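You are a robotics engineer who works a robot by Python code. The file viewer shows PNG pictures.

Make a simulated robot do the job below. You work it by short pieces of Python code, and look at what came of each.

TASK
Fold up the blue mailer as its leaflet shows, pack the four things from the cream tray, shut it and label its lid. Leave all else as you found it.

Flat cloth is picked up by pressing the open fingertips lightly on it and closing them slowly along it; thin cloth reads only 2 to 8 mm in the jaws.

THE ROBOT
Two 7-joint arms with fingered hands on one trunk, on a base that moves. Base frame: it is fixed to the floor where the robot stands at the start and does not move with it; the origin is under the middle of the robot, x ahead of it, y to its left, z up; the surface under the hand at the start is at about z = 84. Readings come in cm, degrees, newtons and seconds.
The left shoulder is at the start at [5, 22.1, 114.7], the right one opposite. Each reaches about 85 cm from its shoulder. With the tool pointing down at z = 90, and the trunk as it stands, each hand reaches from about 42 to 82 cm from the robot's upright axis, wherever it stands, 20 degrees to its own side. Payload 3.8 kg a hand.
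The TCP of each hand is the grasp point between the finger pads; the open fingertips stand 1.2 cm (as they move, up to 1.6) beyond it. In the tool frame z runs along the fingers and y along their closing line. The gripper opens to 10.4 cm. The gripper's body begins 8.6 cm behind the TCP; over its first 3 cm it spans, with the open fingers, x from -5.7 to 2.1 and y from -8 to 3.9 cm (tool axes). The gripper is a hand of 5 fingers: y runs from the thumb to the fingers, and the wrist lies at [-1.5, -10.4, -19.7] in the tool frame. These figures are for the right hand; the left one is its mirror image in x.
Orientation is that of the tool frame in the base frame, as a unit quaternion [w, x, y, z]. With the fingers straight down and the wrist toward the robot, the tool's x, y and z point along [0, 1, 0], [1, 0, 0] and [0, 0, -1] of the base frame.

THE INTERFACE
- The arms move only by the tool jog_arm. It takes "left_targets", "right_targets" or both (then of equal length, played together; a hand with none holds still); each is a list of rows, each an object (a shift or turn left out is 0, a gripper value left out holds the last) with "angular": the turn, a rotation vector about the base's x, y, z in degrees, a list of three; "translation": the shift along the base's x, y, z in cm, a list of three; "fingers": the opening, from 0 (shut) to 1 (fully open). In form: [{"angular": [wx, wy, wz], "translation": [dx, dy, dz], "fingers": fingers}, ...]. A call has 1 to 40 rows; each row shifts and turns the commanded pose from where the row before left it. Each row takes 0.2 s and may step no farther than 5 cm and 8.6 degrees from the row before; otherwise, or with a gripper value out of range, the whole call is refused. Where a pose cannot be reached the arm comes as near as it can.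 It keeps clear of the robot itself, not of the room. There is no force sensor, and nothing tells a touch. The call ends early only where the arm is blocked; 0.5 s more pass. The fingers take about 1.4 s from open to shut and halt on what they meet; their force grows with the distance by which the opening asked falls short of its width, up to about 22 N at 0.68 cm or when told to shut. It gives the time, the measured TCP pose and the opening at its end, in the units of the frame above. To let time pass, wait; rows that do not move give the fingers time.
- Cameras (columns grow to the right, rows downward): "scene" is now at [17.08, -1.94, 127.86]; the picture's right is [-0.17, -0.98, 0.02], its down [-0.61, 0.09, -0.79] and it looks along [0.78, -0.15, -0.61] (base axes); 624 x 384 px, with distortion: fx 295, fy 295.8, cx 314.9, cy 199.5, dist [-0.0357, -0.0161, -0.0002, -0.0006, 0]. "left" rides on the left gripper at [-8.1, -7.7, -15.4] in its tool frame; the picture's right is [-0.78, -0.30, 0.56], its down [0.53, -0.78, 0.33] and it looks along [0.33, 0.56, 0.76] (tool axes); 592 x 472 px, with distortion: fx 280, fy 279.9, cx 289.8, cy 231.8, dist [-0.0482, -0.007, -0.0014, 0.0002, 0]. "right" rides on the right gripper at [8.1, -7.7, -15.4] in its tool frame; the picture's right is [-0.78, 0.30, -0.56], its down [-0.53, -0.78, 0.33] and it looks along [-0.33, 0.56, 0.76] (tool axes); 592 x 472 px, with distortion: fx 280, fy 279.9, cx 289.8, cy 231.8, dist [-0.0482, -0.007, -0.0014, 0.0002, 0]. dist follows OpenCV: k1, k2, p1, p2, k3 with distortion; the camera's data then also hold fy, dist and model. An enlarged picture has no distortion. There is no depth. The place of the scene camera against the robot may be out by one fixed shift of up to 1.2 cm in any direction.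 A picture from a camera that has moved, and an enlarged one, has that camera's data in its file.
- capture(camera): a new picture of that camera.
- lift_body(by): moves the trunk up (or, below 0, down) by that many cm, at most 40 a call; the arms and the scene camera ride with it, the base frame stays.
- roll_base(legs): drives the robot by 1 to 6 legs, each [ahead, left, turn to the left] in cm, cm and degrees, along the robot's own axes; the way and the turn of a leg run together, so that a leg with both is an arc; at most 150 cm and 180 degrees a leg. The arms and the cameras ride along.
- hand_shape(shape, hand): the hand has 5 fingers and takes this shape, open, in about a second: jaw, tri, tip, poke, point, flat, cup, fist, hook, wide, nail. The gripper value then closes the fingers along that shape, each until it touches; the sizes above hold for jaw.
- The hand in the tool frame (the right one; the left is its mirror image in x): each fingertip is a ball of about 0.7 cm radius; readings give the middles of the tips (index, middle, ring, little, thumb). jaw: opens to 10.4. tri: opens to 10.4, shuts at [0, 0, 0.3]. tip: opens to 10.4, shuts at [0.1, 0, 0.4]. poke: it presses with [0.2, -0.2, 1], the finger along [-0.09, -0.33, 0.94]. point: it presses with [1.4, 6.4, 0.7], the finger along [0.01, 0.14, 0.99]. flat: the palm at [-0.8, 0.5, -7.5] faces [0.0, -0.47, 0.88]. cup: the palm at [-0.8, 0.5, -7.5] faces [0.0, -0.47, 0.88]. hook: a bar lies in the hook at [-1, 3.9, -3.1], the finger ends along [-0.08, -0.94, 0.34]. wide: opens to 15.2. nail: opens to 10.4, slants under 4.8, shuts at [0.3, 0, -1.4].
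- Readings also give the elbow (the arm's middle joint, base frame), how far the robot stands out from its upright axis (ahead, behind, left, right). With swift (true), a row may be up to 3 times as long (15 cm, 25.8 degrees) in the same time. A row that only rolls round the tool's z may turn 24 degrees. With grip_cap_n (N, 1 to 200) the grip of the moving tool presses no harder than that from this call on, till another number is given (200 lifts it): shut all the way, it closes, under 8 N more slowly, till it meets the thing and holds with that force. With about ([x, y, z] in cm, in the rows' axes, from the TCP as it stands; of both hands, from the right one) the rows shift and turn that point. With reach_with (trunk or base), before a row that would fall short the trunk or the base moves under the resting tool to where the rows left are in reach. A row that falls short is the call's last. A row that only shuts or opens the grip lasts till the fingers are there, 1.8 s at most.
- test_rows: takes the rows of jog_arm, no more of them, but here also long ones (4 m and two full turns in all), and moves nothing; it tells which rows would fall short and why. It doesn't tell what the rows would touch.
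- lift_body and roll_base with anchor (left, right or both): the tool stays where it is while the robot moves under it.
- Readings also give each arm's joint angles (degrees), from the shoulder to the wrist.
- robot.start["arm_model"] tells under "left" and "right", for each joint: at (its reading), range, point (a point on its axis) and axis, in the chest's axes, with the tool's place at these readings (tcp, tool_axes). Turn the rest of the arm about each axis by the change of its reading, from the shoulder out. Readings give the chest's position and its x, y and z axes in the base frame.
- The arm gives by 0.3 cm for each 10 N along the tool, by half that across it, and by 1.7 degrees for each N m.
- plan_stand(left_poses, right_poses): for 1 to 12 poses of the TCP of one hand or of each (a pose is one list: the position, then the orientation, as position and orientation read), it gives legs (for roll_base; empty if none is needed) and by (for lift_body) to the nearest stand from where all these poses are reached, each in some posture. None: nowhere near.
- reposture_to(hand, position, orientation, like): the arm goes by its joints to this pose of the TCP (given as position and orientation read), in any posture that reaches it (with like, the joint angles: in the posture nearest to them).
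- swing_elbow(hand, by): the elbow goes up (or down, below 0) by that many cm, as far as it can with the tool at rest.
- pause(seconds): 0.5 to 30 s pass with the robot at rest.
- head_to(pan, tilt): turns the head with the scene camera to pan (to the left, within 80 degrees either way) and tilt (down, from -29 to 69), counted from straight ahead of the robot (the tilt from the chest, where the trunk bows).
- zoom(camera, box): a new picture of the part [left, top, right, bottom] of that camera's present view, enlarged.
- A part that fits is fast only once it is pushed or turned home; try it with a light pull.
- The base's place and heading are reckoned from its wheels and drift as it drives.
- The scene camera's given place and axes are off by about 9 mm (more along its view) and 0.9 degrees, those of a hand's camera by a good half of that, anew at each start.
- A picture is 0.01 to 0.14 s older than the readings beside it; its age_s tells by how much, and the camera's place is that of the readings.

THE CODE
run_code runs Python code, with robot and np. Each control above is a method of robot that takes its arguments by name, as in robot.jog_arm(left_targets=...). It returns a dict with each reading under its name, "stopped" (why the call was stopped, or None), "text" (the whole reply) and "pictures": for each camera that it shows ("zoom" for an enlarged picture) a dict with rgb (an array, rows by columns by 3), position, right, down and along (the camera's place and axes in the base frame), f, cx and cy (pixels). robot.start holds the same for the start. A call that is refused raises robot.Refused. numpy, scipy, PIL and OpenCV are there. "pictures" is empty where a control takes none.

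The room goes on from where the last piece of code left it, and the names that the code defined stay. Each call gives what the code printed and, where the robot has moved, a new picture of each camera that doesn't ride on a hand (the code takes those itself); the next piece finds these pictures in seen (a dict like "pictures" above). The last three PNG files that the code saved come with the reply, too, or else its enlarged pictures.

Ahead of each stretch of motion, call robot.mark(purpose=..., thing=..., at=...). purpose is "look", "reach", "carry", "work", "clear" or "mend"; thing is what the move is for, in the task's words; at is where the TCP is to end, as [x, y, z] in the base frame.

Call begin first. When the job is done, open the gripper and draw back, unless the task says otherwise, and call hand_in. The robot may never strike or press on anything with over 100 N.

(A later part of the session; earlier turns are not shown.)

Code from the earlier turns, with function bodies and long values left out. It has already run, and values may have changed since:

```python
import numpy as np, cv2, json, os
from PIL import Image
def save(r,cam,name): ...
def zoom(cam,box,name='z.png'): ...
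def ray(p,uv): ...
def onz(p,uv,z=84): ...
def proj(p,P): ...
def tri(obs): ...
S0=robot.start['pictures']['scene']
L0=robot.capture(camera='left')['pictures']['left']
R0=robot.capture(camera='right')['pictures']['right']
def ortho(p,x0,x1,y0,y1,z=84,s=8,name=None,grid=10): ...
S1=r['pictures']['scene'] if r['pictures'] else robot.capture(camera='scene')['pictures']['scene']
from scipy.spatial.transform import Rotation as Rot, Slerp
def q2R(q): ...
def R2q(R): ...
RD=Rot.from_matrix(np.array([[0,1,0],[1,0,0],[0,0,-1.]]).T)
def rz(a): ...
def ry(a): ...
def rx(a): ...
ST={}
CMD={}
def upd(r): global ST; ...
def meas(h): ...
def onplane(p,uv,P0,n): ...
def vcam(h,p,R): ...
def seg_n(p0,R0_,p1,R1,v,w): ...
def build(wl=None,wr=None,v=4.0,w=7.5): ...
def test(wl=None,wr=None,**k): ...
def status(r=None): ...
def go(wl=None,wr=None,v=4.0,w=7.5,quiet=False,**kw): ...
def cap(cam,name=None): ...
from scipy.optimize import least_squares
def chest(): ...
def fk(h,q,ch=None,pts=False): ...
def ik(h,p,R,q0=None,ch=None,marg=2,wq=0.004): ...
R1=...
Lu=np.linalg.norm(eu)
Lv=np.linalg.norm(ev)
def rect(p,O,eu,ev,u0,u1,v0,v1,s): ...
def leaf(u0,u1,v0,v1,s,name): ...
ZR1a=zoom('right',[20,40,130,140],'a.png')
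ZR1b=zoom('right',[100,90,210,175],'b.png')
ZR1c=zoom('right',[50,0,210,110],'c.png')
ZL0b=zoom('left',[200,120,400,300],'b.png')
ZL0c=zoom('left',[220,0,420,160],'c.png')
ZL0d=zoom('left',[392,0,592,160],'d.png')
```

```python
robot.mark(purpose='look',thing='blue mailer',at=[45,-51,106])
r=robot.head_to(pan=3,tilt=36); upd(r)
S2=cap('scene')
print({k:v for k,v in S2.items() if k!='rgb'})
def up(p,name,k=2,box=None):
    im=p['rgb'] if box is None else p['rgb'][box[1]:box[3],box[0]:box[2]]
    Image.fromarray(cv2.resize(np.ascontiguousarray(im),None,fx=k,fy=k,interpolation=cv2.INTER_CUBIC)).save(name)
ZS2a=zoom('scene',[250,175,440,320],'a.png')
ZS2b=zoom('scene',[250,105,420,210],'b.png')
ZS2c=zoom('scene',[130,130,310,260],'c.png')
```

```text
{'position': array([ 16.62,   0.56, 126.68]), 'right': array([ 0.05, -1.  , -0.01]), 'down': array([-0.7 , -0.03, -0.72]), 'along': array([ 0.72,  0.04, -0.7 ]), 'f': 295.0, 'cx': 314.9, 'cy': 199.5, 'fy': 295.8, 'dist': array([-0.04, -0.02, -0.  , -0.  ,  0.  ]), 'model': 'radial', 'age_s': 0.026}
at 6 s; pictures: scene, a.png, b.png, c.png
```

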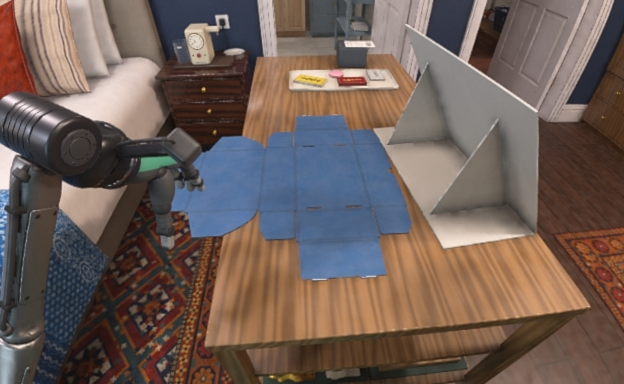

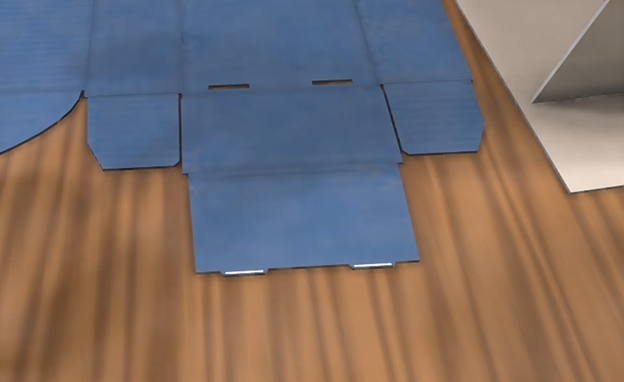

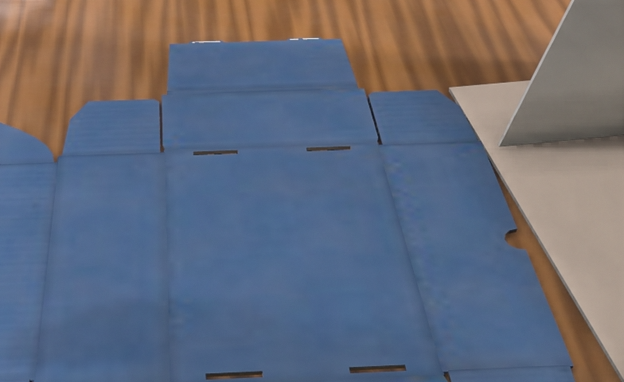

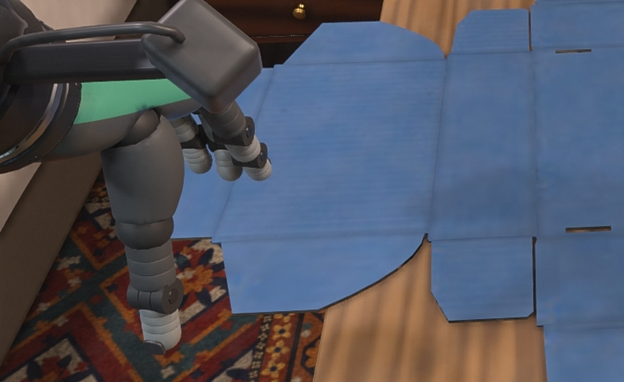

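```python
print(ZS2a['along'],S2['along'],ZS2a['f'],ZS2a['cx'],ZS2a['cy'])
OBS=[
('scene',ZS2a,dict(nSBl=(209,87.5),nSBr=(249,86),nSFl=(312.5,82.5),nSFr=(352,81.5),nIb=(196,272),nIf=(419.5,260.5),nOb=(182.5,173),nOf=(403,162),eBnt=(104,168),eBnc=(87,143),eFnt=(478,150.5),eFnc=(485,124),Fn=(473,80),stn=(570,192),brn=(532,103))),
('scene',ZS2b,dict(fSBl=(193,153),fSBr=(238,152),fSFl=(306,149),fSFr=(351,148),fIb=(169,44),fIf=(341,39),eFft=(438,90),eFfc=(464,112),eBft=(90,101),eBfc=(69,121),stf=(449,87),nSBl=(205.5,376),nSBr=(262,374),nSFl=(349,370),nSFr=(406,368),Fn=(573,366),brf=(500,146))),
('scene',ZS2c,dict(wn1=(232,312),wn2=(322,307),wf1=(322,23),wf2=(386,22),eBnt=(448,320),eBnc=(431,288),eBft=(470,11),eBfc=(453,30))),
('scene',S2,dict(tnl=(205.5,345),tnr=(590,307))),
('scene',S0,dict(tnr=(511,309),stn=(379,272),nIb=(241,329.5),nIf=(328,310),fIb=(224,160),fIf=(270,153))),
('right',ZR1a,dict(nIb=(86,114),nIf=(232,376),eBnt=(291,92),eBnc=(340,94),nSBl=(537,250.5),nSBr=(566,294.5),nOf=(477,421),nOb=(322,170))),
('right',ZR1b,dict(nSBr=(168.5,52),nSFl=(225,141),nSFr=(264.5,200),eFnt=(152,337),eFnc=(243,368),Fn=(373,385),stn=(93,457),brn=(352,461),nOf=(55,211))),
('right',ZR1c,dict(wn1=(49,103),eBnt=(109,240),wf1=(514,290),wf2=(543,331))),
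('right',R1,dict(tnr=(69,327))),
('right',R0,dict(nSBl=(85,106),nSBr=(116,121),nSFl=(160,148),nSFr=(186,160),nIf=(127,296),eFnt=(222,246),stn=(251,296),brn=(272,235),stf=(296,75),brf=(296,107),tnr=(364,455))),
('left',ZL0d,dict(nSBl=(126.5,388),nSBr=(190,337.5),nSFl=(298.5,251.5),nSFr=(375,191.5))),
('left',ZL0c,dict(fSBl=(361,171),fSBr=(406,125),fSFl=(487,46),fIb=(229,109),eBft=(204,230),eBfc=(205,265),wf1=(59,396))),
('left',ZL0b,dict(wn1=(331,440),wn2=(440,357))),
('left',L0,dict(nIb=(572,246),eBnt=(430,219))),
]
CAL={c:np.zeros(6) for c in('scene','left','right')}
def fix(p,cam,cal=None):
    x=(cal or CAL)[cam]; A=np.array([p['right'],p['down'],p['along']],float)
    U,_,Vt=np.linalg.svd(A);A=U@Vt
    q=dict(p); A2=Rot.from_rotvec(x[3:],degrees=True).as_matrix()@A
    q['position']=np.array(p['position'])+x[:3]@A; q['right'],q['down'],q['along']=A2; return q
def ba(OBS,known={},extra=None):
    cnt={}
    for c,p,d in OBS:
        for k in d: cnt.setdefault(k,[]).append((c,p,d[k]))
    names=[k for k in cnt if k not in known and len({tuple(np.round(p['position']/8)) for c,p,uv in cnt[k]})>1]
    X0=np.array([tri([(fix(p,c),uv) for c,p,uv in cnt[k]])[0] for k in names])
    cams=list(CAL)
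    def f(x,rep=False):
        cal={c:x[6*i:6*i+6] for i,c in enumerate(cams)};X=dict(zip(names,x[18:].reshape(-1,3)));X.update(known);res=[]
        for c,p,d in OBS:
            ks=[k for k in d if k in X]
            if not ks: continue
            e=proj(fix(p,c,cal),[X[k] for k in ks])-np.array([d[k] for k in ks]);res.append(e.ravel()/1.0)
            if rep:
                for k,ee in zip(ks,e):
                    if np.linalg.norm(ee)>2.5: print('res',c,k,ee)
        for c in cams:
            s=1 if c=='scene' else .55
            res.append(cal[c]/(np.array([.6,.6,.9,.6,.6,.6])*s))
        if extra: res.append(np.array(extra(X)))
        return np.concatenate(res)
    s=least_squares(f,np.r_[np.concatenate([CAL[c] for c in cams]),X0.ravel()],loss='soft_l1');f(s.x,True)
    for i,c in enumerate(cams): CAL[c]=s.x[6*i:6*i+6]
    return dict(zip(names,s.x[18:].reshape(-1,3)))
X=ba(OBS);print(CAL)
for k,v in X.items():print(k,v)
```

```text
[ 0.72  0.04 -0.7 ] [ 0.72  0.04 -0.7 ] 768.5 231.5 64.0
res scene eBnc [0.02 4.11]
res scene eBfc [ 2.5  -2.77]
res scene tnr [ 2.31 -2.45]
{'scene': array([-0.24,  0.06, -0.1 , -0.22, -0.66, -0.19]), 'left': array([-0.37, -0.14, -0.23,  0.04,  0.16,  0.23]), 'right': array([ 0.  ,  0.6 ,  0.69,  0.02,  0.28, -0.15])}
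nSBl [58.39  4.45 83.64]
nSBr [58.74  1.28 83.64]
nSFl [59.18 -3.68 83.66]
nSFr [59.5  -6.88 83.67]
nIb [42.19  4.19 83.67]
nIf [43.62 -9.98 83.65]
nOb [49.96  5.74 83.56]
nOf [51.53 -9.88 83.65]
eBnt [50.11 11.41 83.62]
eBnc [52.37 12.94 83.61]
eFnt [ 52.74 -15.4   83.67]
eFnc [ 55.3  -16.39  83.71]
Fn [ 60.   -16.38  83.64]
stn [ 49.28 -21.    83.71]
brn [ 57.56 -20.38  83.71]
fSBl [80.42  6.75 83.75]
fSBr [81.35  3.58 83.38]
fSFl [81.16 -1.29 83.81]
fIb [96.04  9.82 83.72]
eBft [87.85 15.33 83.25]
eBfc [84.44 16.37 83.48]
stf [ 90.08 -12.35  83.82]
brf [ 82.32 -15.24  83.68]
wn1 [50.21 25.53 83.55]
wn2 [50.82 19.66 83.68]
wf1 [84.61 28.94 83.53]
wf2 [84.89 22.97 83.6 ]
tnr [ 38.31 -42.31  83.51]
at 6 s; pictures: none, as the robot has not moved
```

```python
ZT=83.4
F2=fix(S2,'scene');F0=fix(S0,'scene')
print('table',onz(F2,[(205.5,345),(590,307),(257,56),(392,54)],ZT))
print('left edge',onz(fix(ZL0b,'left'),[(441,362),(519,470)],ZT))
print('bed floor',onz(F2,[(40,345),(110,255),(160,160)],0), onz(F2,[(110,262),(45,330)],15))
C0=np.array([69.96,-0.07,83.65]);TH0=5.6
def toB(P,C=C0,th=TH0): return rz(-th).apply(np.atleast_2d(P)-C)
for k,v in X.items(): print(k,toB(v)[0])
z=83.65
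print('lid',toB(onz(fix(ZS2c,'scene'),[(277,65),(213,242),(427,234),(445,57),(537,236),(531,51),(221,242)],z)))
print('tuck',toB(onz(fix(ZR1c,'right'),[(131,77),(157,126),(428,238),(380,186),(400,201),(243,265),(281,340)],z)))
print('creases',toB(onz(fix(ZL0d,'left'),[(92,427),(440,154),(65,53)],z)))
print('spine',toB(onz(fix(ZL0d,'left'),[(400,415),(420,422)],z)))
print('tabs',toB(onz(fix(ZS2a,'scene'),[(222,275),(266,273),(352,268),(394,266),(219,271),(269,269)],z)))
print('notch',toB(onz(fix(ZS2b,'scene'),[(518,230),(505,238),(527,249)],z)))
```

```text
table [[ 31.14  17.    83.4 ]
 [ 38.3  -42.46  83.4 ]
 [149.96  31.67  83.4 ]
 [155.09 -27.5   83.4 ]]
left edge [[50.75 19.75 83.4 ]
 [45.48 18.99 83.4 ]]
bed floor [[ 52.99 121.02   0.  ]
 [101.24 113.04  -0.  ]
 [184.53 121.05   0.  ]] [[ 87.43  97.68  15.  ]
 [ 54.54 108.39  15.  ]]
nSBl [-11.07   5.63  -0.01]
nSBr [-11.04   2.44  -0.01]
nSFl [-11.08  -2.54   0.01]
nSFr [-11.08  -5.76   0.02]
nIb [-27.22   6.95   0.02]
nIf [-27.18  -7.29  -0.  ]
nOb [-19.34   7.73  -0.09]
nOf [-19.3   -7.97   0.  ]
eBnt [-18.63  13.36  -0.03]
eBnc [-16.24  14.66  -0.04]
eFnt [-18.63 -13.57   0.02]
eFnc [-16.19 -14.81   0.06]
Fn [-11.5  -15.26  -0.01]
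stn [-22.62 -18.81   0.06]
brn [-14.32 -19.     0.06]
fSBl [11.08  5.77  0.1 ]
fSBr [11.69  2.52 -0.27]
fSFl [11.02 -2.31  0.16]
fIb [26.92  7.29  0.07]
eBft [19.31 13.58 -0.4 ]
eBfc [16.02 14.95 -0.17]
stf [ 18.83 -14.19   0.17]
brf [ 10.82 -16.3    0.03]
wn1 [-17.16  27.41  -0.1 ]
wn2 [-17.12  21.5    0.03]
wf1 [17.41 27.44 -0.12]
wf2 [17.1  21.48 -0.05]
tnr [-35.62 -38.95  -0.14]
lid [[ 10.57  30.19   0.  ]
 [-10.83  30.17   0.  ]
 [-10.91  15.36   0.  ]
 [ 10.94  15.56   0.  ]
 [-11.55   7.65   0.  ]
 [ 11.43   7.95   0.  ]
 [-10.86  29.62   0.  ]]
tuck [[ -9.91  36.17   0.  ]
 [-10.4   30.24   0.  ]
 [ 10.1   30.47   0.  ]
 [  8.65  36.66   0.  ]
 [  9.91  35.42   0.  ]
 [-10.76  15.44   0.  ]
 [-11.55   7.83   0.  ]]
creases [[-11.61   7.86   0.  ]
 [-11.62  -7.84   0.  ]
 [ 11.71  -7.79   0.  ]]
spine [[-19.61   1.17   0.  ]
 [-20.25   1.06   0.  ]]
tabs [[-27.59   5.33   0.  ]
 [-27.61   2.56   0.  ]
 [-27.56  -2.9    0.  ]
 [-27.57  -5.58   0.  ]
 [-27.3    5.51   0.  ]
 [-27.33   2.35   0.  ]]
notch [[  1.08 -15.21   0.  ]
 [  0.3  -14.16   0.  ]
 [ -0.9  -15.3    0.  ]]
at 6 s; pictures: none, as the robot has not moved
```

```python
T0=np.array([31.14,17.0,ZT]);TA=7.0
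def tab(a,b,z=0): return T0+rz(TA).apply([a,b,z])
def totab(P): return rz(-TA).apply(np.atleast_2d(P)-T0)
# ---- box model (top/inner surface), frame u,v,z ; angles in deg
HU,HV=11.65,7.8
ANG0=dict(F=0,B=0,L=0,T=0,WL=0,WR=0,eFL=0,eFR=0,eBL=0,eBR=0,OL=0,OR=0,SL=0,SR=0,IL=0,IR=0)
def panels(ang,C,th):
    a=dict(ANG0);a.update(ang);out={};FR={}
    def child(par,o,yaw,an):
        R,t=par; return (R*rz(yaw)*rx(an), t+R.apply(o))   # local x along crease, y outward, z inner normal
    def put(n,fr,poly): FR[n]=fr; out[n]=fr[1]+fr[0].apply(np.c_[np.array(poly,float),np.zeros(len(poly))])
    def rc(w,h): return [(-w,0),(w,0),(w,h),(-w,h)]
    b=(rz(th),np.array(C,float));put('bot',b,[(-HU,-HV),(HU,-HV),(HU,HV),(-HU,HV)])
    F=child(b,[0,-HV,0],180,a['F']);put('F',F,[(-11.5,0),(11.5,0),(11.5,7.5),(1,7.5),(0,6.5),(-1,7.5),(-11.5,7.5)])
    B=child(b,[0,HV,0],0,a['B']);put('B',B,rc(11.5,7.6))
    def ear(n,par,s):
        fr=child(par,[s*11.5,0,0],-90*s,a[n]);put(n,fr,[(-s*y,x) for x,y in[(0,0.3),(6.6,0.3),(7.1,0.8),(7.1,5.7),(4.7,7.0),(0,7.2)]])
    ear('eFL',F,1);ear('eFR',F,-1);ear('eBL',B,-1);ear('eBR',B,1)
    L=child(B,[0,7.6,0],0,a['L']);put('L',L,rc(10.8,14.8))
    T=child(L,[0,14.8,0],0,a['T']);put('T',T,[(-10.3,0),(10.3,0),(10.1,5),(8.8,6.4),(-8.8,6.4),(-10.1,5)])
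    for n,s in(('WL',-1),('WR',1)):
        fr=child(L,[s*10.8,0,0],-90*s,a[n]);put(n,fr,[(-s*y,x) for x,y in[(0,0.2),(1.9,0.6),(3.5,1.7),(5.2,3.6),(6.4,6.1),(6.4,12),(0,14.2)]])
    for n,s in(('L',-1),('R',1)):
        O=child(b,[s*HU,0,0],-90*s,a['O'+n]);put('O'+n,O,rc(7.85,7.8))
        S=child(O,[0,7.8,0],0,a['S'+n]);put('S'+n,S,rc(7.1,0.7))
        I=child(S,[0,0.7,0],0,a['I'+n]);put('I'+n,I,[(-7.1,0),(7.1,0),(7.1,7.1),(5.5,7.1),(5.4,7.45),(2.7,7.45),(2.5,7.1),(-2.5,7.1),(-2.7,7.45),(-5.4,7.45),(-5.5,7.1),(-7.1,7.1)])
    return out,FR
def draw(p,cam,ang,C,th,name,k=1,hands=None,col=(255,255,0),pts=None):
    q=fix(p,cam);im=cv2.resize(np.ascontiguousarray(p['rgb']),None,fx=k,fy=k,interpolation=cv2.INTER_CUBIC)
    def px(P): return ((proj(q,P)+0.5)*k-0.5)
    def vis(P):
        c=(np.atleast_2d(P)-q['position'])@np.array([q['right'],q['down'],q['along']]).T
        return (c[:,2]>1)&(np.hypot(c[:,0],c[:,1])<1.55*c[:,2])
    if ang is not None:
        for n,P in panels(ang,C,th)[0].items():
            for i in range(len(P)):
                S=np.linspace(P[i],P[(i+1)%len(P)],8);S=S[vis(S)]
                if len(S)>1: cv2.polylines(im,[np.round(px(S)*16).astype(np.int32)],False,col,1,cv2.LINE_AA,4)
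    if hands is not None:
        for c,r_ in zip(hands[:,:3],hands[:,3]):
            if vis(c)[0]:
                d=(c-q['position'])@q['along'];u=px(c)[0];cv2.circle(im,(int(u[0]),int(u[1])),int(r_*q['f']*k/d),(255,0,255),1,cv2.LINE_AA)
    if pts is not None:
        for u in px(pts): cv2.drawMarker(im,(int(u[0]),int(u[1])),(255,0,0),cv2.MARKER_CROSS,9,1)
    Image.fromarray(im).save(name)
def chain(pts,r0,r1,n=3):
    P=np.vstack([np.linspace(pts[i],pts[i+1],n,endpoint=False) for i in range(len(pts)-1)]+[pts[-1]])
    return np.c_[P,np.linspace(r0,r1,len(P))]
def handpts(h,shape='jaw',g=1.0):
    S=[];o=0.7+5.2*g
    mcp=[(0.9,1.2,-7.6),(-1.1,1.4,-7.7),(-2.9,1.0,-8.0),(-4.6,0.3,-8.6)]
    tips=[(0.6,o,0.35),(-1.1,o,0.4),(-2.8,o+.1,0),(-4.3,o,-1.9+0.7*(1-g))]
    for i in range(4):
        m=np.array(mcp[i]);t=np.array(tips[i])
        if shape=='point' and i>0:
            S.append(chain([m,m+[0,1.9,3.6],m+[0,-0.2,5.3],m+[0,-2.3,4.6]],1.1,0.8));continue
        if shape=='point': t=np.array([1.4,6.4,0.7]);gg=1.1
        else: gg=g
        pip=m+(t-m)*0.45+np.array([0,1.1+0.5*(1-gg),-0.3]);dip=m+(t-m)*0.75+np.array([0,0.8+0.3*(1-gg),-0.1])
        S.append(chain([m,pip,dip,t],1.1,0.7))
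    tt=np.array([0,-(0.8+5.1*g),0.25]) if shape!='point' else np.array([0.3,-2.0,-2.5])
    tb=np.array([0.3,-3.8,-10.0]);S.append(chain([tb,tb+(tt-tb)*0.42+[0,-0.6-0.8*(1-g),0],tb+(tt-tb)*0.75+[0,-0.4-0.5*(1-g),0],tt],1.9,0.7))
    for x in(0.2,-1.7,-3.7): S.append(chain([np.array([x*0.6-0.6,-4.2,-12.0]),np.array([x,0.2,-8.6])],2.2,1.7))
    S.append(np.array([[-1.5,-6.6,-14.7,3.8],[-1.5,-10.4,-19.7,5.3],[8.6,-8.4,-16.6,2.9],[4.5,-7.5,-15.8,1.5]]))
    S=np.vstack(S)
    if h=='left': S[:,0]*=-1
    return S
def handw(h,p,R,shape='jaw',g=1.0):
    S=handpts(h,shape,g);return np.c_[R.apply(S[:,:3])+p,S[:,3]]
HL=handw('left',*meas('left'))
draw(S2,'scene',{},C0,TH0,'a.png',2,hands=HL)
draw(ZS2c,'scene',None,C0,TH0,'b.png',2,hands=HL)
draw(L0,'left',{},C0,TH0,'c.png',2,hands=HL[:65])
```

```text
at 6 s; pictures: a.png, b.png, c.png
```

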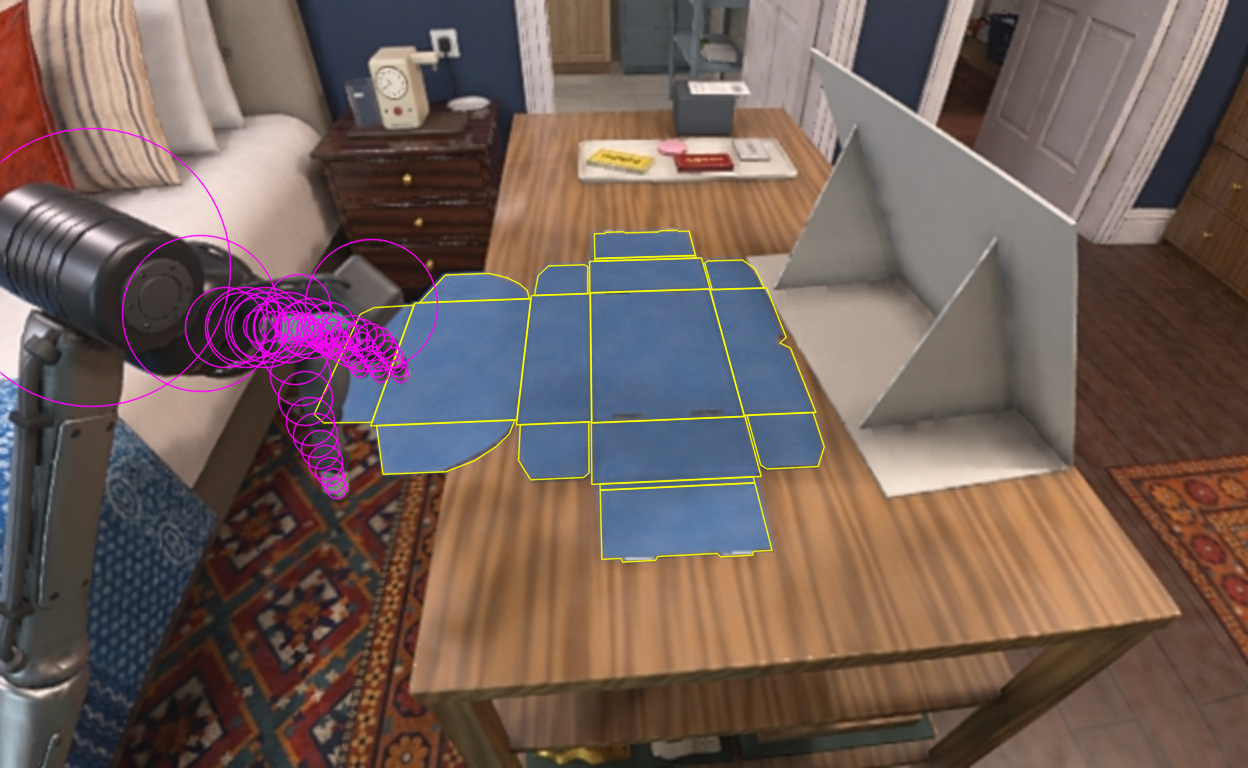

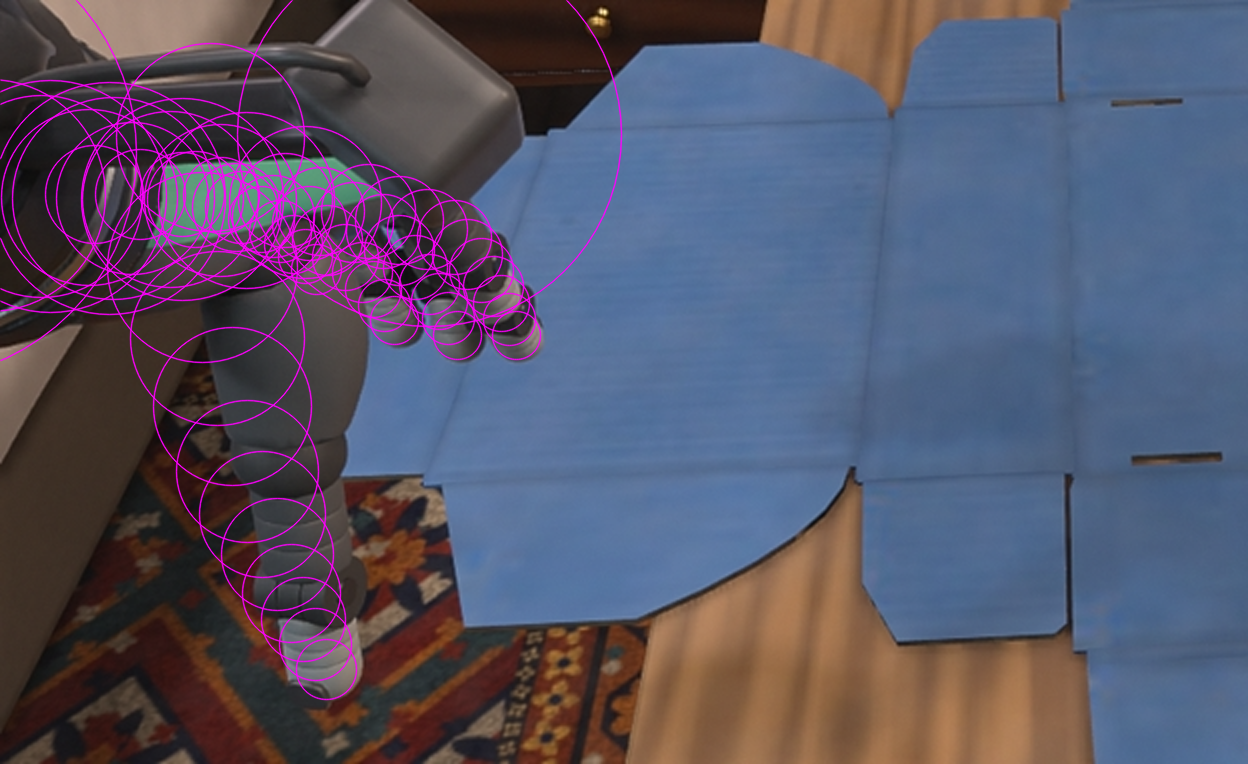

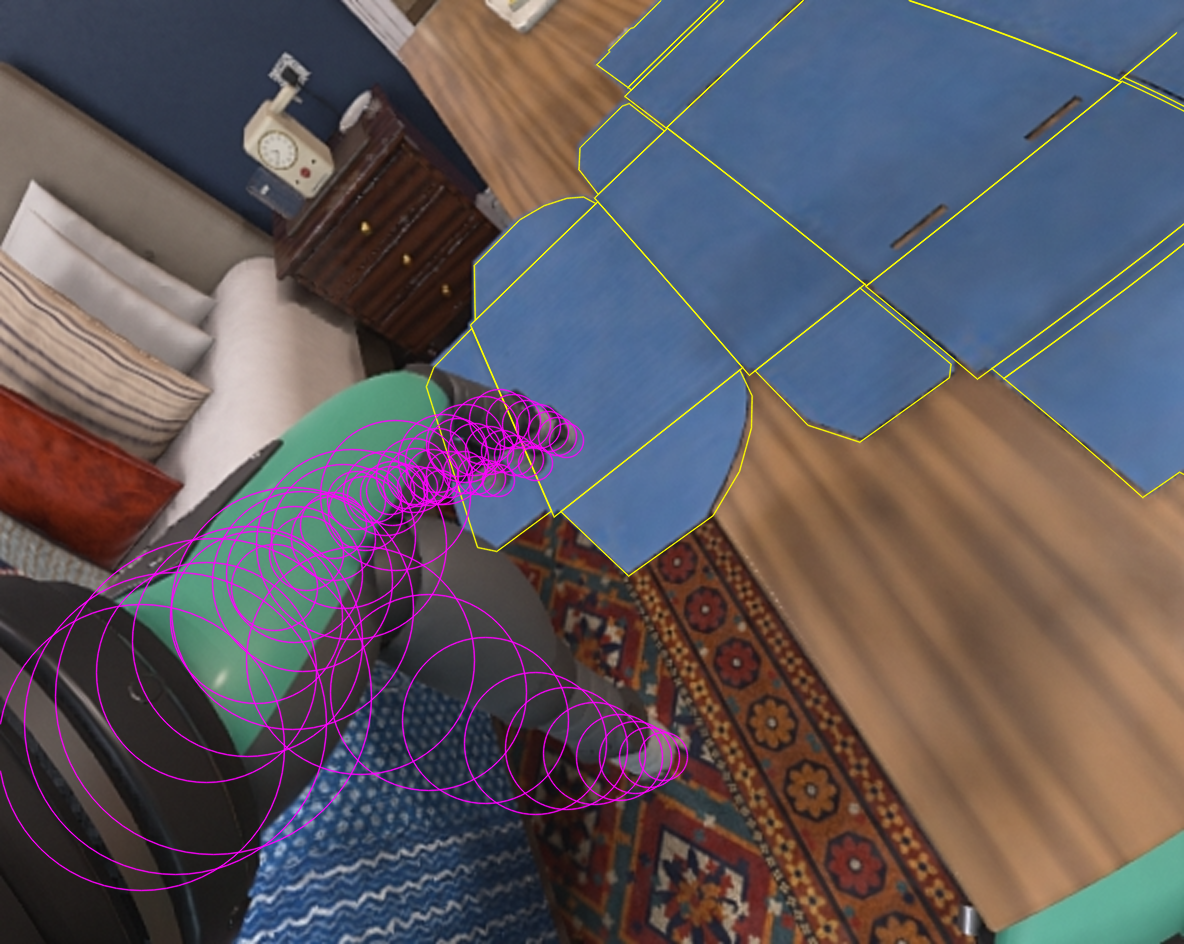

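```python
pL,RL=meas('left')
def toolL(P): return RL.inv().apply(np.atleast_2d(P)-pL)
fL0=fix(L0,'left');fZ=fix(ZS2c,'scene');fZb=fix(ZL0b,'left')
for n,a,b in[('thumbIP',(305,358),(153,298)),('thumbMCP',(276,340),(146,232)),('thumbbase',(222,295),(143,150)),('indexPIP',(258,211),(236,130)),('indexDIP',(272,215),(250,155))]:
    P,e=tri([(fL0,a),(fZ,b)]);print(n,toolL(P),e)
for n,a in[('idxMCP',(208,200)),('idxPIP',(258,211)),('idxDIP',(272,215))]:
    print(n,toolL(onplane(fL0,a,pL+RL.apply([-0.8,0,0]),RL.apply([1,0,0]))))
pR,RR=meas('right');fS1=fix(S1,'scene')
up(S1,'a.png',5,[280,0,480,130])
for n,a in[('MCP',(329,53)),('PIP',(311,80)),('DIP',(310,95)),('tip',(311,107)),('thb',(355,72)),('thm',(346,90)),('thip',(335,101)),('tht',(326,110))]:
    print(n,RR.inv().apply(onplane(fS1,a,pR+RR.apply([0.7,0,0]),RR.apply([1,0,0]))-pR))
```

```text
thumbIP [[ 0.79 -4.42 -0.55]] [0.0, 0.0]
thumbMCP [[-0.12 -3.86 -4.43]] [0.04, 0.04]
thumbbase [[-0.43 -2.15 -7.79]] [0.04, 0.04]
indexPIP [[-0.47  5.33 -2.8 ]] [0.01, 0.01]
indexDIP [[0.29 7.17 0.54]] [0.03, 0.03]
idxMCP [[-0.8   3.05 -8.04]]
idxPIP [[-0.8   4.74 -3.41]]
idxDIP [[-0.8   5.3  -1.61]]
MCP [[ 0.7   2.05 -8.97]]
PIP [[ 0.7   2.81 -3.68]]
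DIP [[ 0.7  1.8 -1.2]]
tip [[0.7  0.65 0.75]]
thb [[ 0.7  -3.48 -8.23]]
thm [[ 0.7  -3.65 -4.82]]
thip [[ 0.7  -2.84 -2.18]]
tht [[ 0.7  -2.14  0.07]]
at 6 s; pictures: a.png
```

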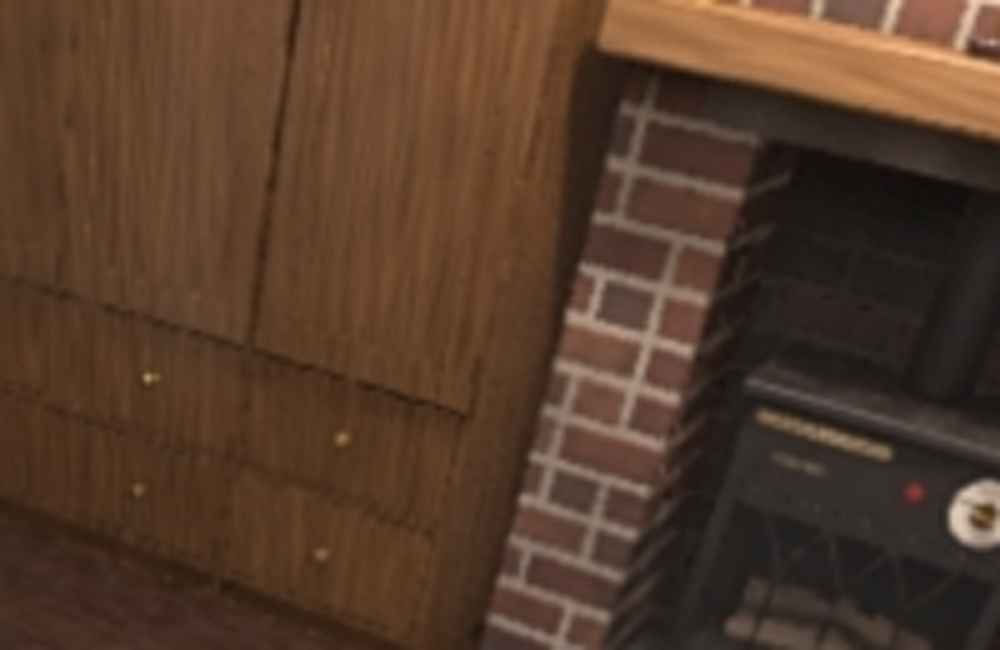

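```python
def handpts(h,shape='jaw',g=1.0):
    S=[];o=0.7+5.2*g
    mcp=[(0.9,2.5,-8.3),(-1.1,2.5,-8.3),(-2.9,2.2,-8.6),(-4.6,1.6,-9.2)]
    tips=[(0.6,o,0.35),(-1.1,o,0.4),(-2.8,o+.1,0),(-4.3,o,-1.9+0.7*(1-g))]
    for i in range(4):
        m=np.array(mcp[i]);t=np.array(tips[i])
        if shape=='point' and i>0:
            S.append(chain([m,m+[0,-1.0,5.0],m+[0,-3.3,5.6],m+[0,-4.8,4.4]],1.15,0.8));continue
        if shape=='point':
            t=np.array([1.4,6.4,0.7]);S.append(chain([m,np.array([1.3,5.4,-3.6]),np.array([1.38,6.1,-1.3]),t],1.2,0.7));continue
        pip=m+(t-m)*0.57+np.array([0,0.5+0.8*(1-g),0]);dip=m+(t-m)*0.8+np.array([0,0.25+0.45*(1-g),0])
        S.append(chain([m,pip,dip,t],1.2,0.7))
    if shape=='point': S.append(chain([np.array([0.4,-2.6,-9.0]),np.array([1.0,-3.4,-5.0]),np.array([0.6,-3.2,-2.6]),np.array([-0.5,-2.0,-1.9])],1.7,0.7))
    else:
        tt=np.array([0,-(0.8+5.1*g),0.25])
        S.append(chain([np.array([0.4,-2.6,-9.0]),np.array([0.3,-3.3-0.7*g,-4.7]),np.array([0.1,-2.3-2.8*g,-1.9]),tt],1.7,0.7))
    for x in(0.2,-1.7,-3.7): S.append(chain([np.array([x*0.6-0.6,-3.6,-12.3]),np.array([x,1.2,-9.0])],2.3,1.7))
    S.append(np.array([[-1.5,-6.6,-14.7,3.8],[-1.5,-10.4,-19.7,4.8],[8.4,-8.2,-16.3,2.5],[4.5,-7.5,-15.8,1.5]]))
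    S=np.vstack(S)
    if h=='left': S[:,0]*=-1
    return S
def polydist(P,poly):
    n=np.cross(poly[1]-poly[0],poly[2]-poly[1]);n/=np.linalg.norm(n)
    e1=(poly[1]-poly[0]);e1/=np.linalg.norm(e1);e2=np.cross(n,e1)
    c=((poly-poly[0])@np.array([e1,e2]).T).astype('f4');Q=(P-poly[0])@np.array([e1,e2,n]).T
    d=np.array([max(0,-cv2.pointPolygonTest(c,(float(x),float(y)),True)) for x,y,_ in Q]);return np.hypot(d,Q[:,2])
STAND=dict(board=np.array([[53.6,-40,83.6],[94.5,-31.3,83.6],[90.8,-16,110.5],[50,-25,110.5]]),
 brn=np.array([[57.56,-20.38,83.7],[61.6,-38.3,83.7],[58.6,-25.2,106]]),brf=np.array([[82.3,-15.2,83.7],[86.3,-33,83.7],[83.3,-20,106]]))
def tabdist(P):
    Q=totab(P);lo=np.array([0,-59.8,-6.]);hi=np.array([119,0,0.])
    d=np.maximum(lo-Q,Q-hi);a=np.where(d.max(1)<0,d.max(1),np.linalg.norm(np.maximum(d,0),axis=1))
    lo=np.array([0,-7,-83.]);hi=np.array([7,0,0.]);d=np.maximum(lo-Q,Q-hi)
    return np.minimum(a,np.where(d.max(1)<0,d.max(1),np.linalg.norm(np.maximum(d,0),axis=1)))
def clear(S,ang=None,C=None,th=None,other=None,lim=1.5):
    o={}
    d=tabdist(S[:,:3])-S[:,3];o['table']=(d.min(),d.argmin())
    for n,P in STAND.items(): d=polydist(S[:,:3],P)-S[:,3];o[n]=(d.min(),d.argmin())
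    if ang is not None:
        pp,FR=panels(ang,C,th)
        for n,P in pp.items(): d=polydist(S[:,:3],P-FR[n][0].apply([0,0,0.13]))-S[:,3]-0.13;o[n]=(d.min(),d.argmin())
    if other is not None:
        D=np.linalg.norm(S[:,None,:3]-other[None,:,:3],axis=2)-S[:,None,3]-other[None,:,3];o['hand']=(D.min(),D.min(1).argmin())
    def nm(i): return ('idx','mid','ring','lit','thumb')[i//10]+str(i%10) if i<50 else 'palm' if i<62 else ('flange','wrist','cam','brk')[i-62] if i<66 else 'arm'
    return ' '.join(f'{n}:{v[0]:.1f}({nm(v[1])})' for n,v in o.items() if v[0]<lim)
def armw(h,q,ch=None):
    p,R,P=fk(h,q,ch,True);return chain([P[5],P[3]],3.2,4.5,6)
def frame(z,y):
    z=np.array(z,float);z/=np.linalg.norm(z);y=np.array(y,float);y=y-z*(y@z);y/=np.linalg.norm(y);return Rot.from_matrix(np.array([np.cross(y,z),y,z]).T)
TIP={'left':np.array([-1.4,6.4,0.7]),'right':np.array([1.4,6.4,0.7])}
def bw(P,C,th): return np.array(C)+rz(th).apply(P)
print(len(handpts('left')))
# right hand hold
ZP=83.65+1.1
def holdR(C,th,u=-1,v=-4,rel=-25,z=ZP): 
    p=bw([u,v,0],C,th);p[2]=z;return p,rz(th+90+rel)*RD
C1=tab(23,-11,0.25);TH1=TH0
def backpose(phi,C,th,r=5.8,u=-8.0,psi=42,al=-4,rho=20,k=0.8):
    e=np.array([0,np.cos(np.radians(phi)),np.sin(np.radians(phi))]);n=np.array([0,-e[2],e[1]])
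    tip=bw(np.array([u,HV,0])+r*e-0.95*n,C,th)
    R=rz(th)*rx(k*phi)*rz(-psi)*ry(-al)*rx(rho)*frame([1,0,0],[0,0,1])
    return tip-R.apply(TIP['left']),R
q=None
for C in(C0,C1):
    p,R=holdR(C,TH0);q,e1,e2=ik('right',p,R,q);print(p,q.round(0),round(e1,2),round(e2,1),clear(np.vstack([handw('right',p,R),armw('right',q)]),{},C,TH0,lim=8))
HR=handw('right',p,R);q=None
for rho in(-20,):
  for phi in(-15,0,20,45,70,90,110,125):
    p,R=backpose(phi,C1,TH1,rho=rho);q,e1,e2=ik('left',p,R,q)
    print(phi,p,q.round(0),round(e1,2),round(e2,1),clear(np.vstack([handw('left',p,R,'point'),armw('left',q)]),{'B':max(phi,0)},C1,TH1,HR,lim=2),'|R',clear(HR,{'B':max(phi,0)},C1,TH1,lim=2))
```

```text
66
[69.36 -4.15 84.75] [ 82.  -6. -14.  12.  47. -68. -70.] 0.52 2.1 table:0.2(mid9) board:3.8(wrist) brn:6.1(arm) bot:-0.0(mid9) F:0.1(thumb9) B:5.4(idx9) eFL:7.2(thumb9) OL:7.5(thumb9) OR:6.2(lit9)
[54.7   4.81 84.75] [ 46.  -3. -25.  80.  38. -86. -38.] 0.01 0.0 table:0.2(mid9) bot:-0.0(mid9) F:0.1(thumb9) B:5.4(idx9) eFL:7.2(thumb9) OL:7.5(thumb9) OR:6.2(lit9)
-15 [44.75 19.85 74.92] [ -0.  18. -16.  63.  12.  75.  43.] 0.01 0.1 table:1.6(idx9) B:1.5(idx9) L:1.9(idx6) |R table:0.2(mid9) bot:-0.0(mid9) F:0.1(thumb9)
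0 [44.58 21.62 76.27] [ -6.  25. -14.  74.   9.  67.  38.] 0.0 0.0 B:-0.0(idx6) eBL:0.6(idx4) L:0.1(idx5) WL:0.2(idx4) |R table:0.2(mid9) bot:-0.0(mid9) F:0.1(thumb9)
20 [44.41 23.35 78.6 ] [-14.  33.  -9.  88.   5.  54.  33.] 0.0 0.0 B:-0.0(idx9) eBL:0.7(idx4) L:0.2(idx6) WL:0.4(idx4) |R table:0.2(mid9) bot:-0.0(mid9) F:0.1(thumb9)
45 [44.31 24.33 81.95] [-23.  43.  -1. 106.  -1.  37.  28.] 0.0 0.0 B:-0.0(idx9) eBL:0.8(idx4) L:0.3(idx6) WL:0.5(idx5) |R table:0.2(mid9) bot:-0.0(mid9) F:0.1(thumb9)
70 [44.35 23.96 85.28] [-32.  54.   8. 122.  -6.  17.  26.] 0.0 0.0 B:-0.0(idx9) eBL:1.0(idx4) L:0.4(idx6) WL:0.7(idx5) |R table:0.2(mid9) bot:-0.0(mid9) F:0.1(thumb9)
90 [44.46 22.79 87.58] [-38.  67.  13. 132.  -7.  -1.  25.] 0.0 0.0 B:-0.0(idx9) eBL:1.1(idx4) L:0.5(idx6) WL:0.8(idx5) |R table:0.2(mid9) bot:-0.0(mid9) F:0.1(thumb9)
110 [44.63 21.04 89.32] [-36.  83.  14. 140.  -2. -22.  22.] 0.0 0.0 B:-0.0(idx9) eBL:1.2(idx5) L:0.6(idx6) WL:0.9(idx5) |R table:0.2(mid9) bot:-0.0(mid9) F:0.1(thumb9)
125 [44.79 19.47 90.18] [-43. 103.  23. 142.  -0. -35.  30.] 0.54 0.9 B:-0.0(idx9) eBL:1.2(idx5) L:0.7(idx6) WL:1.0(idx5) |R table:0.2(mid9) bot:-0.0(mid9) F:0.1(thumb9) L:0.7(cam) T:0.9(cam) WL:0.9(cam)
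at 6 s; pictures: none, as the robot has not moved
```

```python
def check(wl=None,wr=None,ang=None,C=None,th=None,shapes=None,lim=2.5,v=4.0,w=7.5,every=1,ch=None,show=False):
    rows,poses=build(wl,wr,v,w);q={h:None for h in poses};n=len(list(poses.values())[0])
    shp={h:('point' if ST[h+'_shape']=='point' else 'jaw') for h in('left','right')};shp.update(shapes or {})
    for i in list(range(0,n-1,every))+[n-1]:
        HW={};msg={}
        for h in('left','right'):
            p,R,g=poses[h][i] if h in poses else CMD[h]
            HW[h]=handw(h,p,R,shp[h],g)
            if h in poses:
                q[h],e1,e2=ik(h,p,R,q[h],ch);HW[h]=np.vstack([HW[h],armw(h,q[h],ch)]);msg[h]=f'IK{e1:.1f}/{e2:.1f} ' if e1>0.15 or e2>0.7 else ''
        for h in poses:
            a=ang(i,n) if callable(ang) else ang;c=C(i,n) if callable(C) else C;t_=th(i,n) if callable(th) else th
            s=msg[h]+clear(HW[h],a,c,t_,HW['left' if h=='right' else 'right'],lim)
            if s or show or i==n-1: print(i,h,poses[h][i][0].round(1),q[h].round(0) if(show or i==n-1 or msg[h]) else '',s)
C1=tab(28,-11,0.25);TH1=TH0
HOLD=dict(u=-6.5,v=-3.5,rel=-28)
pH,RH=holdR(C0,TH0,**HOLD)
def bp(phi,C=None,th=None,**k): return backpose(phi,C1 if C is None else C,TH1 if th is None else th,**{**dict(rho=-20,k=0.68,psi=44),**k})
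pB,RB=bp(-20)
def tp(h,tip,R,g=None): return (np.array(tip,float)-R.apply(TIP[h]),R,g)
def sl(Ra,Rb,t): return Slerp([0,1],Rot.concatenate([Ra,Rb]))(t)
RL0=CMD['left'][1];RR0=CMD['right'][1]
WL=[tp('left',(50,30,94),sl(RL0,RB,0.22)),tp('left',(47,34,89),sl(RL0,RB,0.5)),tp('left',(45,33,82),sl(RL0,RB,0.8)),tp('left',(46,29,79.5),sl(RL0,RB,0.95)),(pB,RB,None)]
WR=[((43,-36,103),rz(38)*ry(-10)*RD,0.1),((43,-21,100),rz(40)*ry(-3)*RD,0.3),((49,-7,95),rz(50)*RD,0.7),((58,-3,90),rz(62)*RD,1.0),(pH+[0,0,1.3],RH,1.0)]
print(pH,pB)
check(WL,WR,{},C0,TH0,shapes={'left':'point'},lim=4)
test(WL,WR);
```

```text
[63.83 -4.19 84.75] [49.75 20.1  74.49]
5 right [ 43.  -28.5 101.5]  board:3.0(ring3)
6 right [ 43.  -24.8 100.8]  board:1.8(lit3)
7 right [ 43. -21. 100.]  board:2.3(lit0)
8 right [ 44.2 -18.2  99. ]  board:3.6(lit0)
16 left [46.1 25.2 73.7]  WL:3.7(idx9)
16 right [59.9 -3.4 88.7]  bot:3.9(mid9)
17 left [47.9 22.7 74.1]  WL:2.5(idx9)
17 right [61.9 -3.8 87.4]  table:2.9(mid9) bot:2.6(mid9) F:2.8(thumb9) eFL:2.8(thumb9) OL:2.8(thumb9)
18 left [49.8 20.1 74.5] [  20.  -13.   49.   47.  120.  -90. -108.] table:1.4(idx9) WL:1.9(idx9)
18 right [63.8 -4.2 86. ] [ 65.  10. -35.  56.  60. -76. -45.] table:1.5(mid9) bot:1.3(mid9) F:1.4(thumb9) eFL:2.4(thumb9) OL:2.6(thumb9)
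19 rows: every row is in reach
left fingertips at the last pose, as now bent (base frame): [[51.1, 22.0, 79.9], [52.2, 23.1, 79.2], [52.9, 24.5, 78.4], [52.2, 26.5, 77.2], [48.6, 17.3, 69.5]]
right fingertips at the last pose, as now bent (base frame): [[63.7, -2.8, 85.7], [65.2, -3.5, 85.7], [66.8, -4.0, 86.1], [68.3, -4.4, 87.3], [63.3, -5.4, 85.8]]
at 6 s; pictures: scene
```

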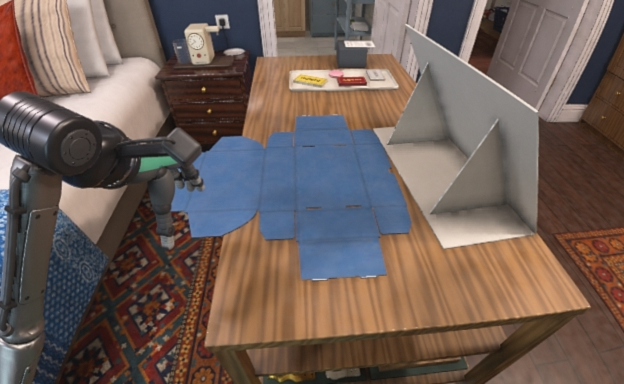

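```python
WR=[((42.5,-37,103),rz(32)*ry(-9)*RD,0.1),((42,-22,99),rz(28)*ry(-2)*RD,0.15),((48,-8,95),rz(46)*RD,0.6),((58,-3,90),rz(62)*RD,1.0),(pH+[0,0,1.0],RH,1.0)]
check(WL,WR,{},C0,TH0,shapes={'left':'point'},lim=3.5)
t=test(WL,WR)
if 'every row' in t['text']:
    robot.mark(purpose='reach',thing='blue mailer',at=[float(x) for x in pH])
    r=robot.hand_shape(shape='point',hand='left');upd(r);print(ST['left_fingertips'],ST['left_width'])
    go(WL,WR)
    print(ST['right_fingertips'])
    cap('left','l.png');Rh=cap('right','r.png')
```

```text
6 right [ 42.1 -25.8 100. ]  board:3.4(lit3)
17 left [47.9 22.7 74.1]  WL:2.5(idx9)
17 right [61.9 -3.8 87.2]  table:2.7(mid9) bot:2.4(mid9) F:2.6(thumb9) eFL:2.6(thumb9) OL:2.6(thumb9)
18 left [49.8 20.1 74.5] [  20.  -13.   49.   47.  120.  -90. -108.] table:1.4(idx9) WL:1.9(idx9)
18 right [63.8 -4.2 85.8] [ 64.   9. -34.  56.  60. -76. -45.] table:1.2(mid9) bot:1.0(mid9) F:1.1(thumb9) eFL:2.2(thumb9) OL:2.4(thumb9)
19 rows: every row is in reach
left fingertips at the last pose, as now bent (base frame): [[51.1, 22.0, 79.9], [52.2, 23.1, 79.2], [52.9, 24.5, 78.4], [52.2, 26.5, 77.2], [48.6, 17.3, 69.5]]
right fingertips at the last pose, as now bent (base frame): [[63.7, -2.8, 85.5], [65.3, -3.5, 85.5], [66.8, -4.0, 85.9], [68.4, -4.4, 87.0], [63.3, -5.4, 85.6]]
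[[-1.26, 6.2, 0.12], [0.98, -0.68, -5.44], [2.49, -0.99, -5.95], [3.78, -1.13, -6.12], [-1.91, 3.33, -2.81]] 0.0
left [49.86 20.16 74.68] err [0.11 0.06 0.19] rot err [ 0.2 -0.1  0.2] w 9.61 J [11.8, -1.5, 18.1, 48.5, 150.9, -80.8, -117.1] elb [9.41, 22.16, 85.52]
right [63.92 -4.16 85.87] err [0.09 0.03 0.12] rot err [-0.1 -0.1  0. ] w 9.61 J [65.8, 11.0, -38.0, 56.0, 63.3, -75.1, -44.6] elb [30.63, -25.96, 100.85]
t 12.0 chest [1.09, -0.03, 115.28] base [-0.07, 0.18, 0.1] stopped None
[[0.58, 5.8, 0.28], [-1.1, 5.87, 0.38], [-2.73, 5.88, 0.14], [-4.26, 5.69, -1.85], [0.03, -5.88, 0.16]]
at 13 s; pictures: scene, l.png, r.png
```

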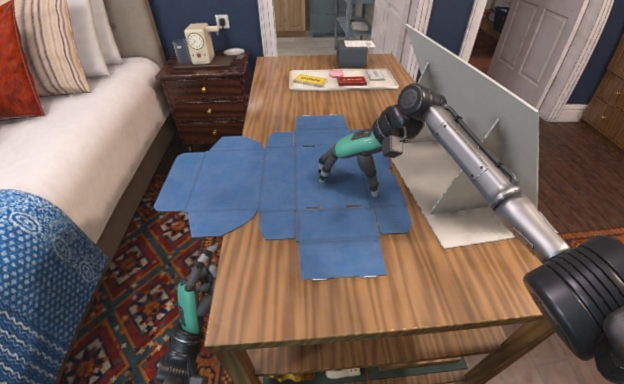

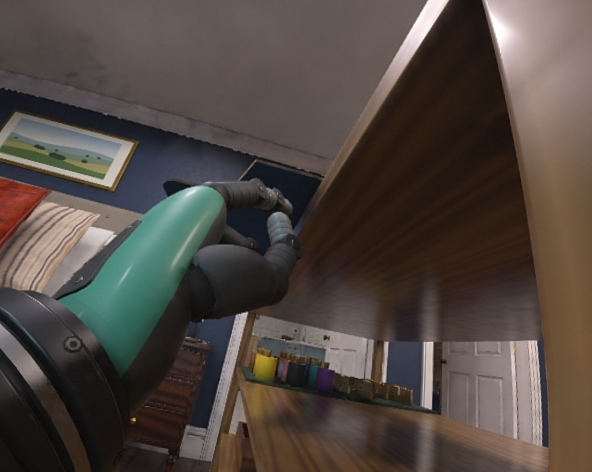

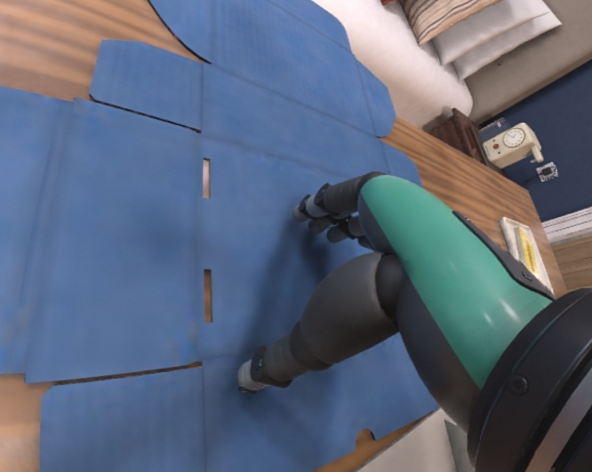

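```python
TIP={'left':np.array([-1.26,6.2,0.12]),'right':np.array([1.26,6.2,0.12])}
_hp=handpts
def handpts(h,shape='jaw',g=1.0):
    if shape!='point': return _hp(h,shape,g)
    S=_hp('right','jaw',1.0).copy()
    S[0:10]=chain([np.array([0.9,2.5,-8.3]),np.array([1.15,5.2,-3.8]),np.array([1.2,5.8,-1.7]),TIP['right']],1.2,0.7)
    for i,(x,dz) in enumerate([(-1.1,0),(-2.7,-0.4),(-4.3,-1.0)]):
        S[10+10*i:20+10*i]=chain([np.array([x,2.5,-8.3+dz]),np.array([x,2.4,-2.9+dz]),np.array([x,0.2,-3.3+dz]),np.array([x,-0.8,-5.6])],1.2,0.8)
    S[40:50]=chain([np.array([0.4,-2.6,-9.0]),np.array([1.2,-1.6,-4.6]),np.array([1.8,1.0,-3.0]),np.array([1.9,3.3,-2.8])],1.7,0.7)
    if h=='left': S[:,0]*=-1
    return S
robot.mark(purpose='work',thing='blue mailer',at=[63.8,-4.2,84.5])
RH2=RH*rx(0.9)
print(RH2.apply([[0.58,5.8,0.28],[-1.1,5.87,0.38],[0.03,-5.88,0.16]]))
for z in(84.75,84.5):
    go(wr=[((pH[0],pH[1],z),RH2,1.0,2)],quiet=True)
    p,R=meas('right');print(z,p-CMD['right'][0],(R*RH2.inv()).as_rotvec(degrees=True),ST['right_fingertips'],(p+R.apply(ST['right_fingertips']))[:,2])
    if p[2]-z>0.25: break
```

```text
[[ 1.67  5.58 -0.37]
 [ 3.25  5.   -0.47]
 [-2.27 -5.43 -0.07]]
84.75 [0.15 0.03 0.73] [ 0.67 -0.55 -0.08] [[0.58, 5.8, 0.28], [-1.21, 5.91, 0.27], [-2.73, 5.88, 0.14], [-4.26, 5.69, -1.85], [0.03, -5.88, 0.16]] [85.19 85.21 85.34 87.34 85.33]
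at 14 s; pictures: scene
```

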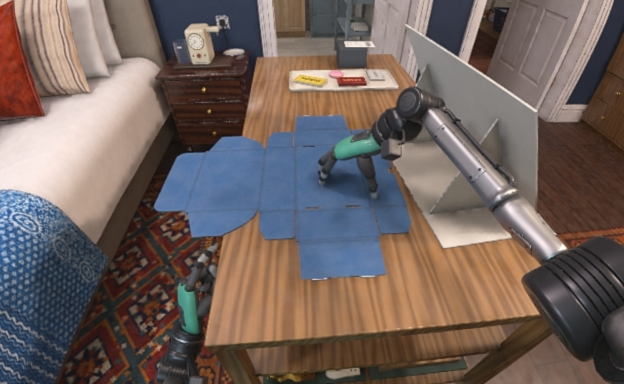

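```python
Rh2=cap('right');S3=cap('scene')
ZRa=zoom('right',[10,20,260,220],'a.png');ZRb=zoom('right',[10,240,290,465],'b.png');ZS3=zoom('scene',[295,135,415,215],'c.png')
pR3,RR3=meas('right');FT3=pR3+RR3.apply(ST['right_fingertips'])
print(proj(fix(ZS3,'scene'),FT3),proj(fix(ZRb,'right'),FT3[4]))
```

```text
[[152.22 214.31]
 [165.62 190.9 ]
 [179.08 170.35]
 [196.63 119.59]
 [402.87 277.03]] [[534.86 232.59]]
at 16 s; pictures: a.png, b.png, c.png
```

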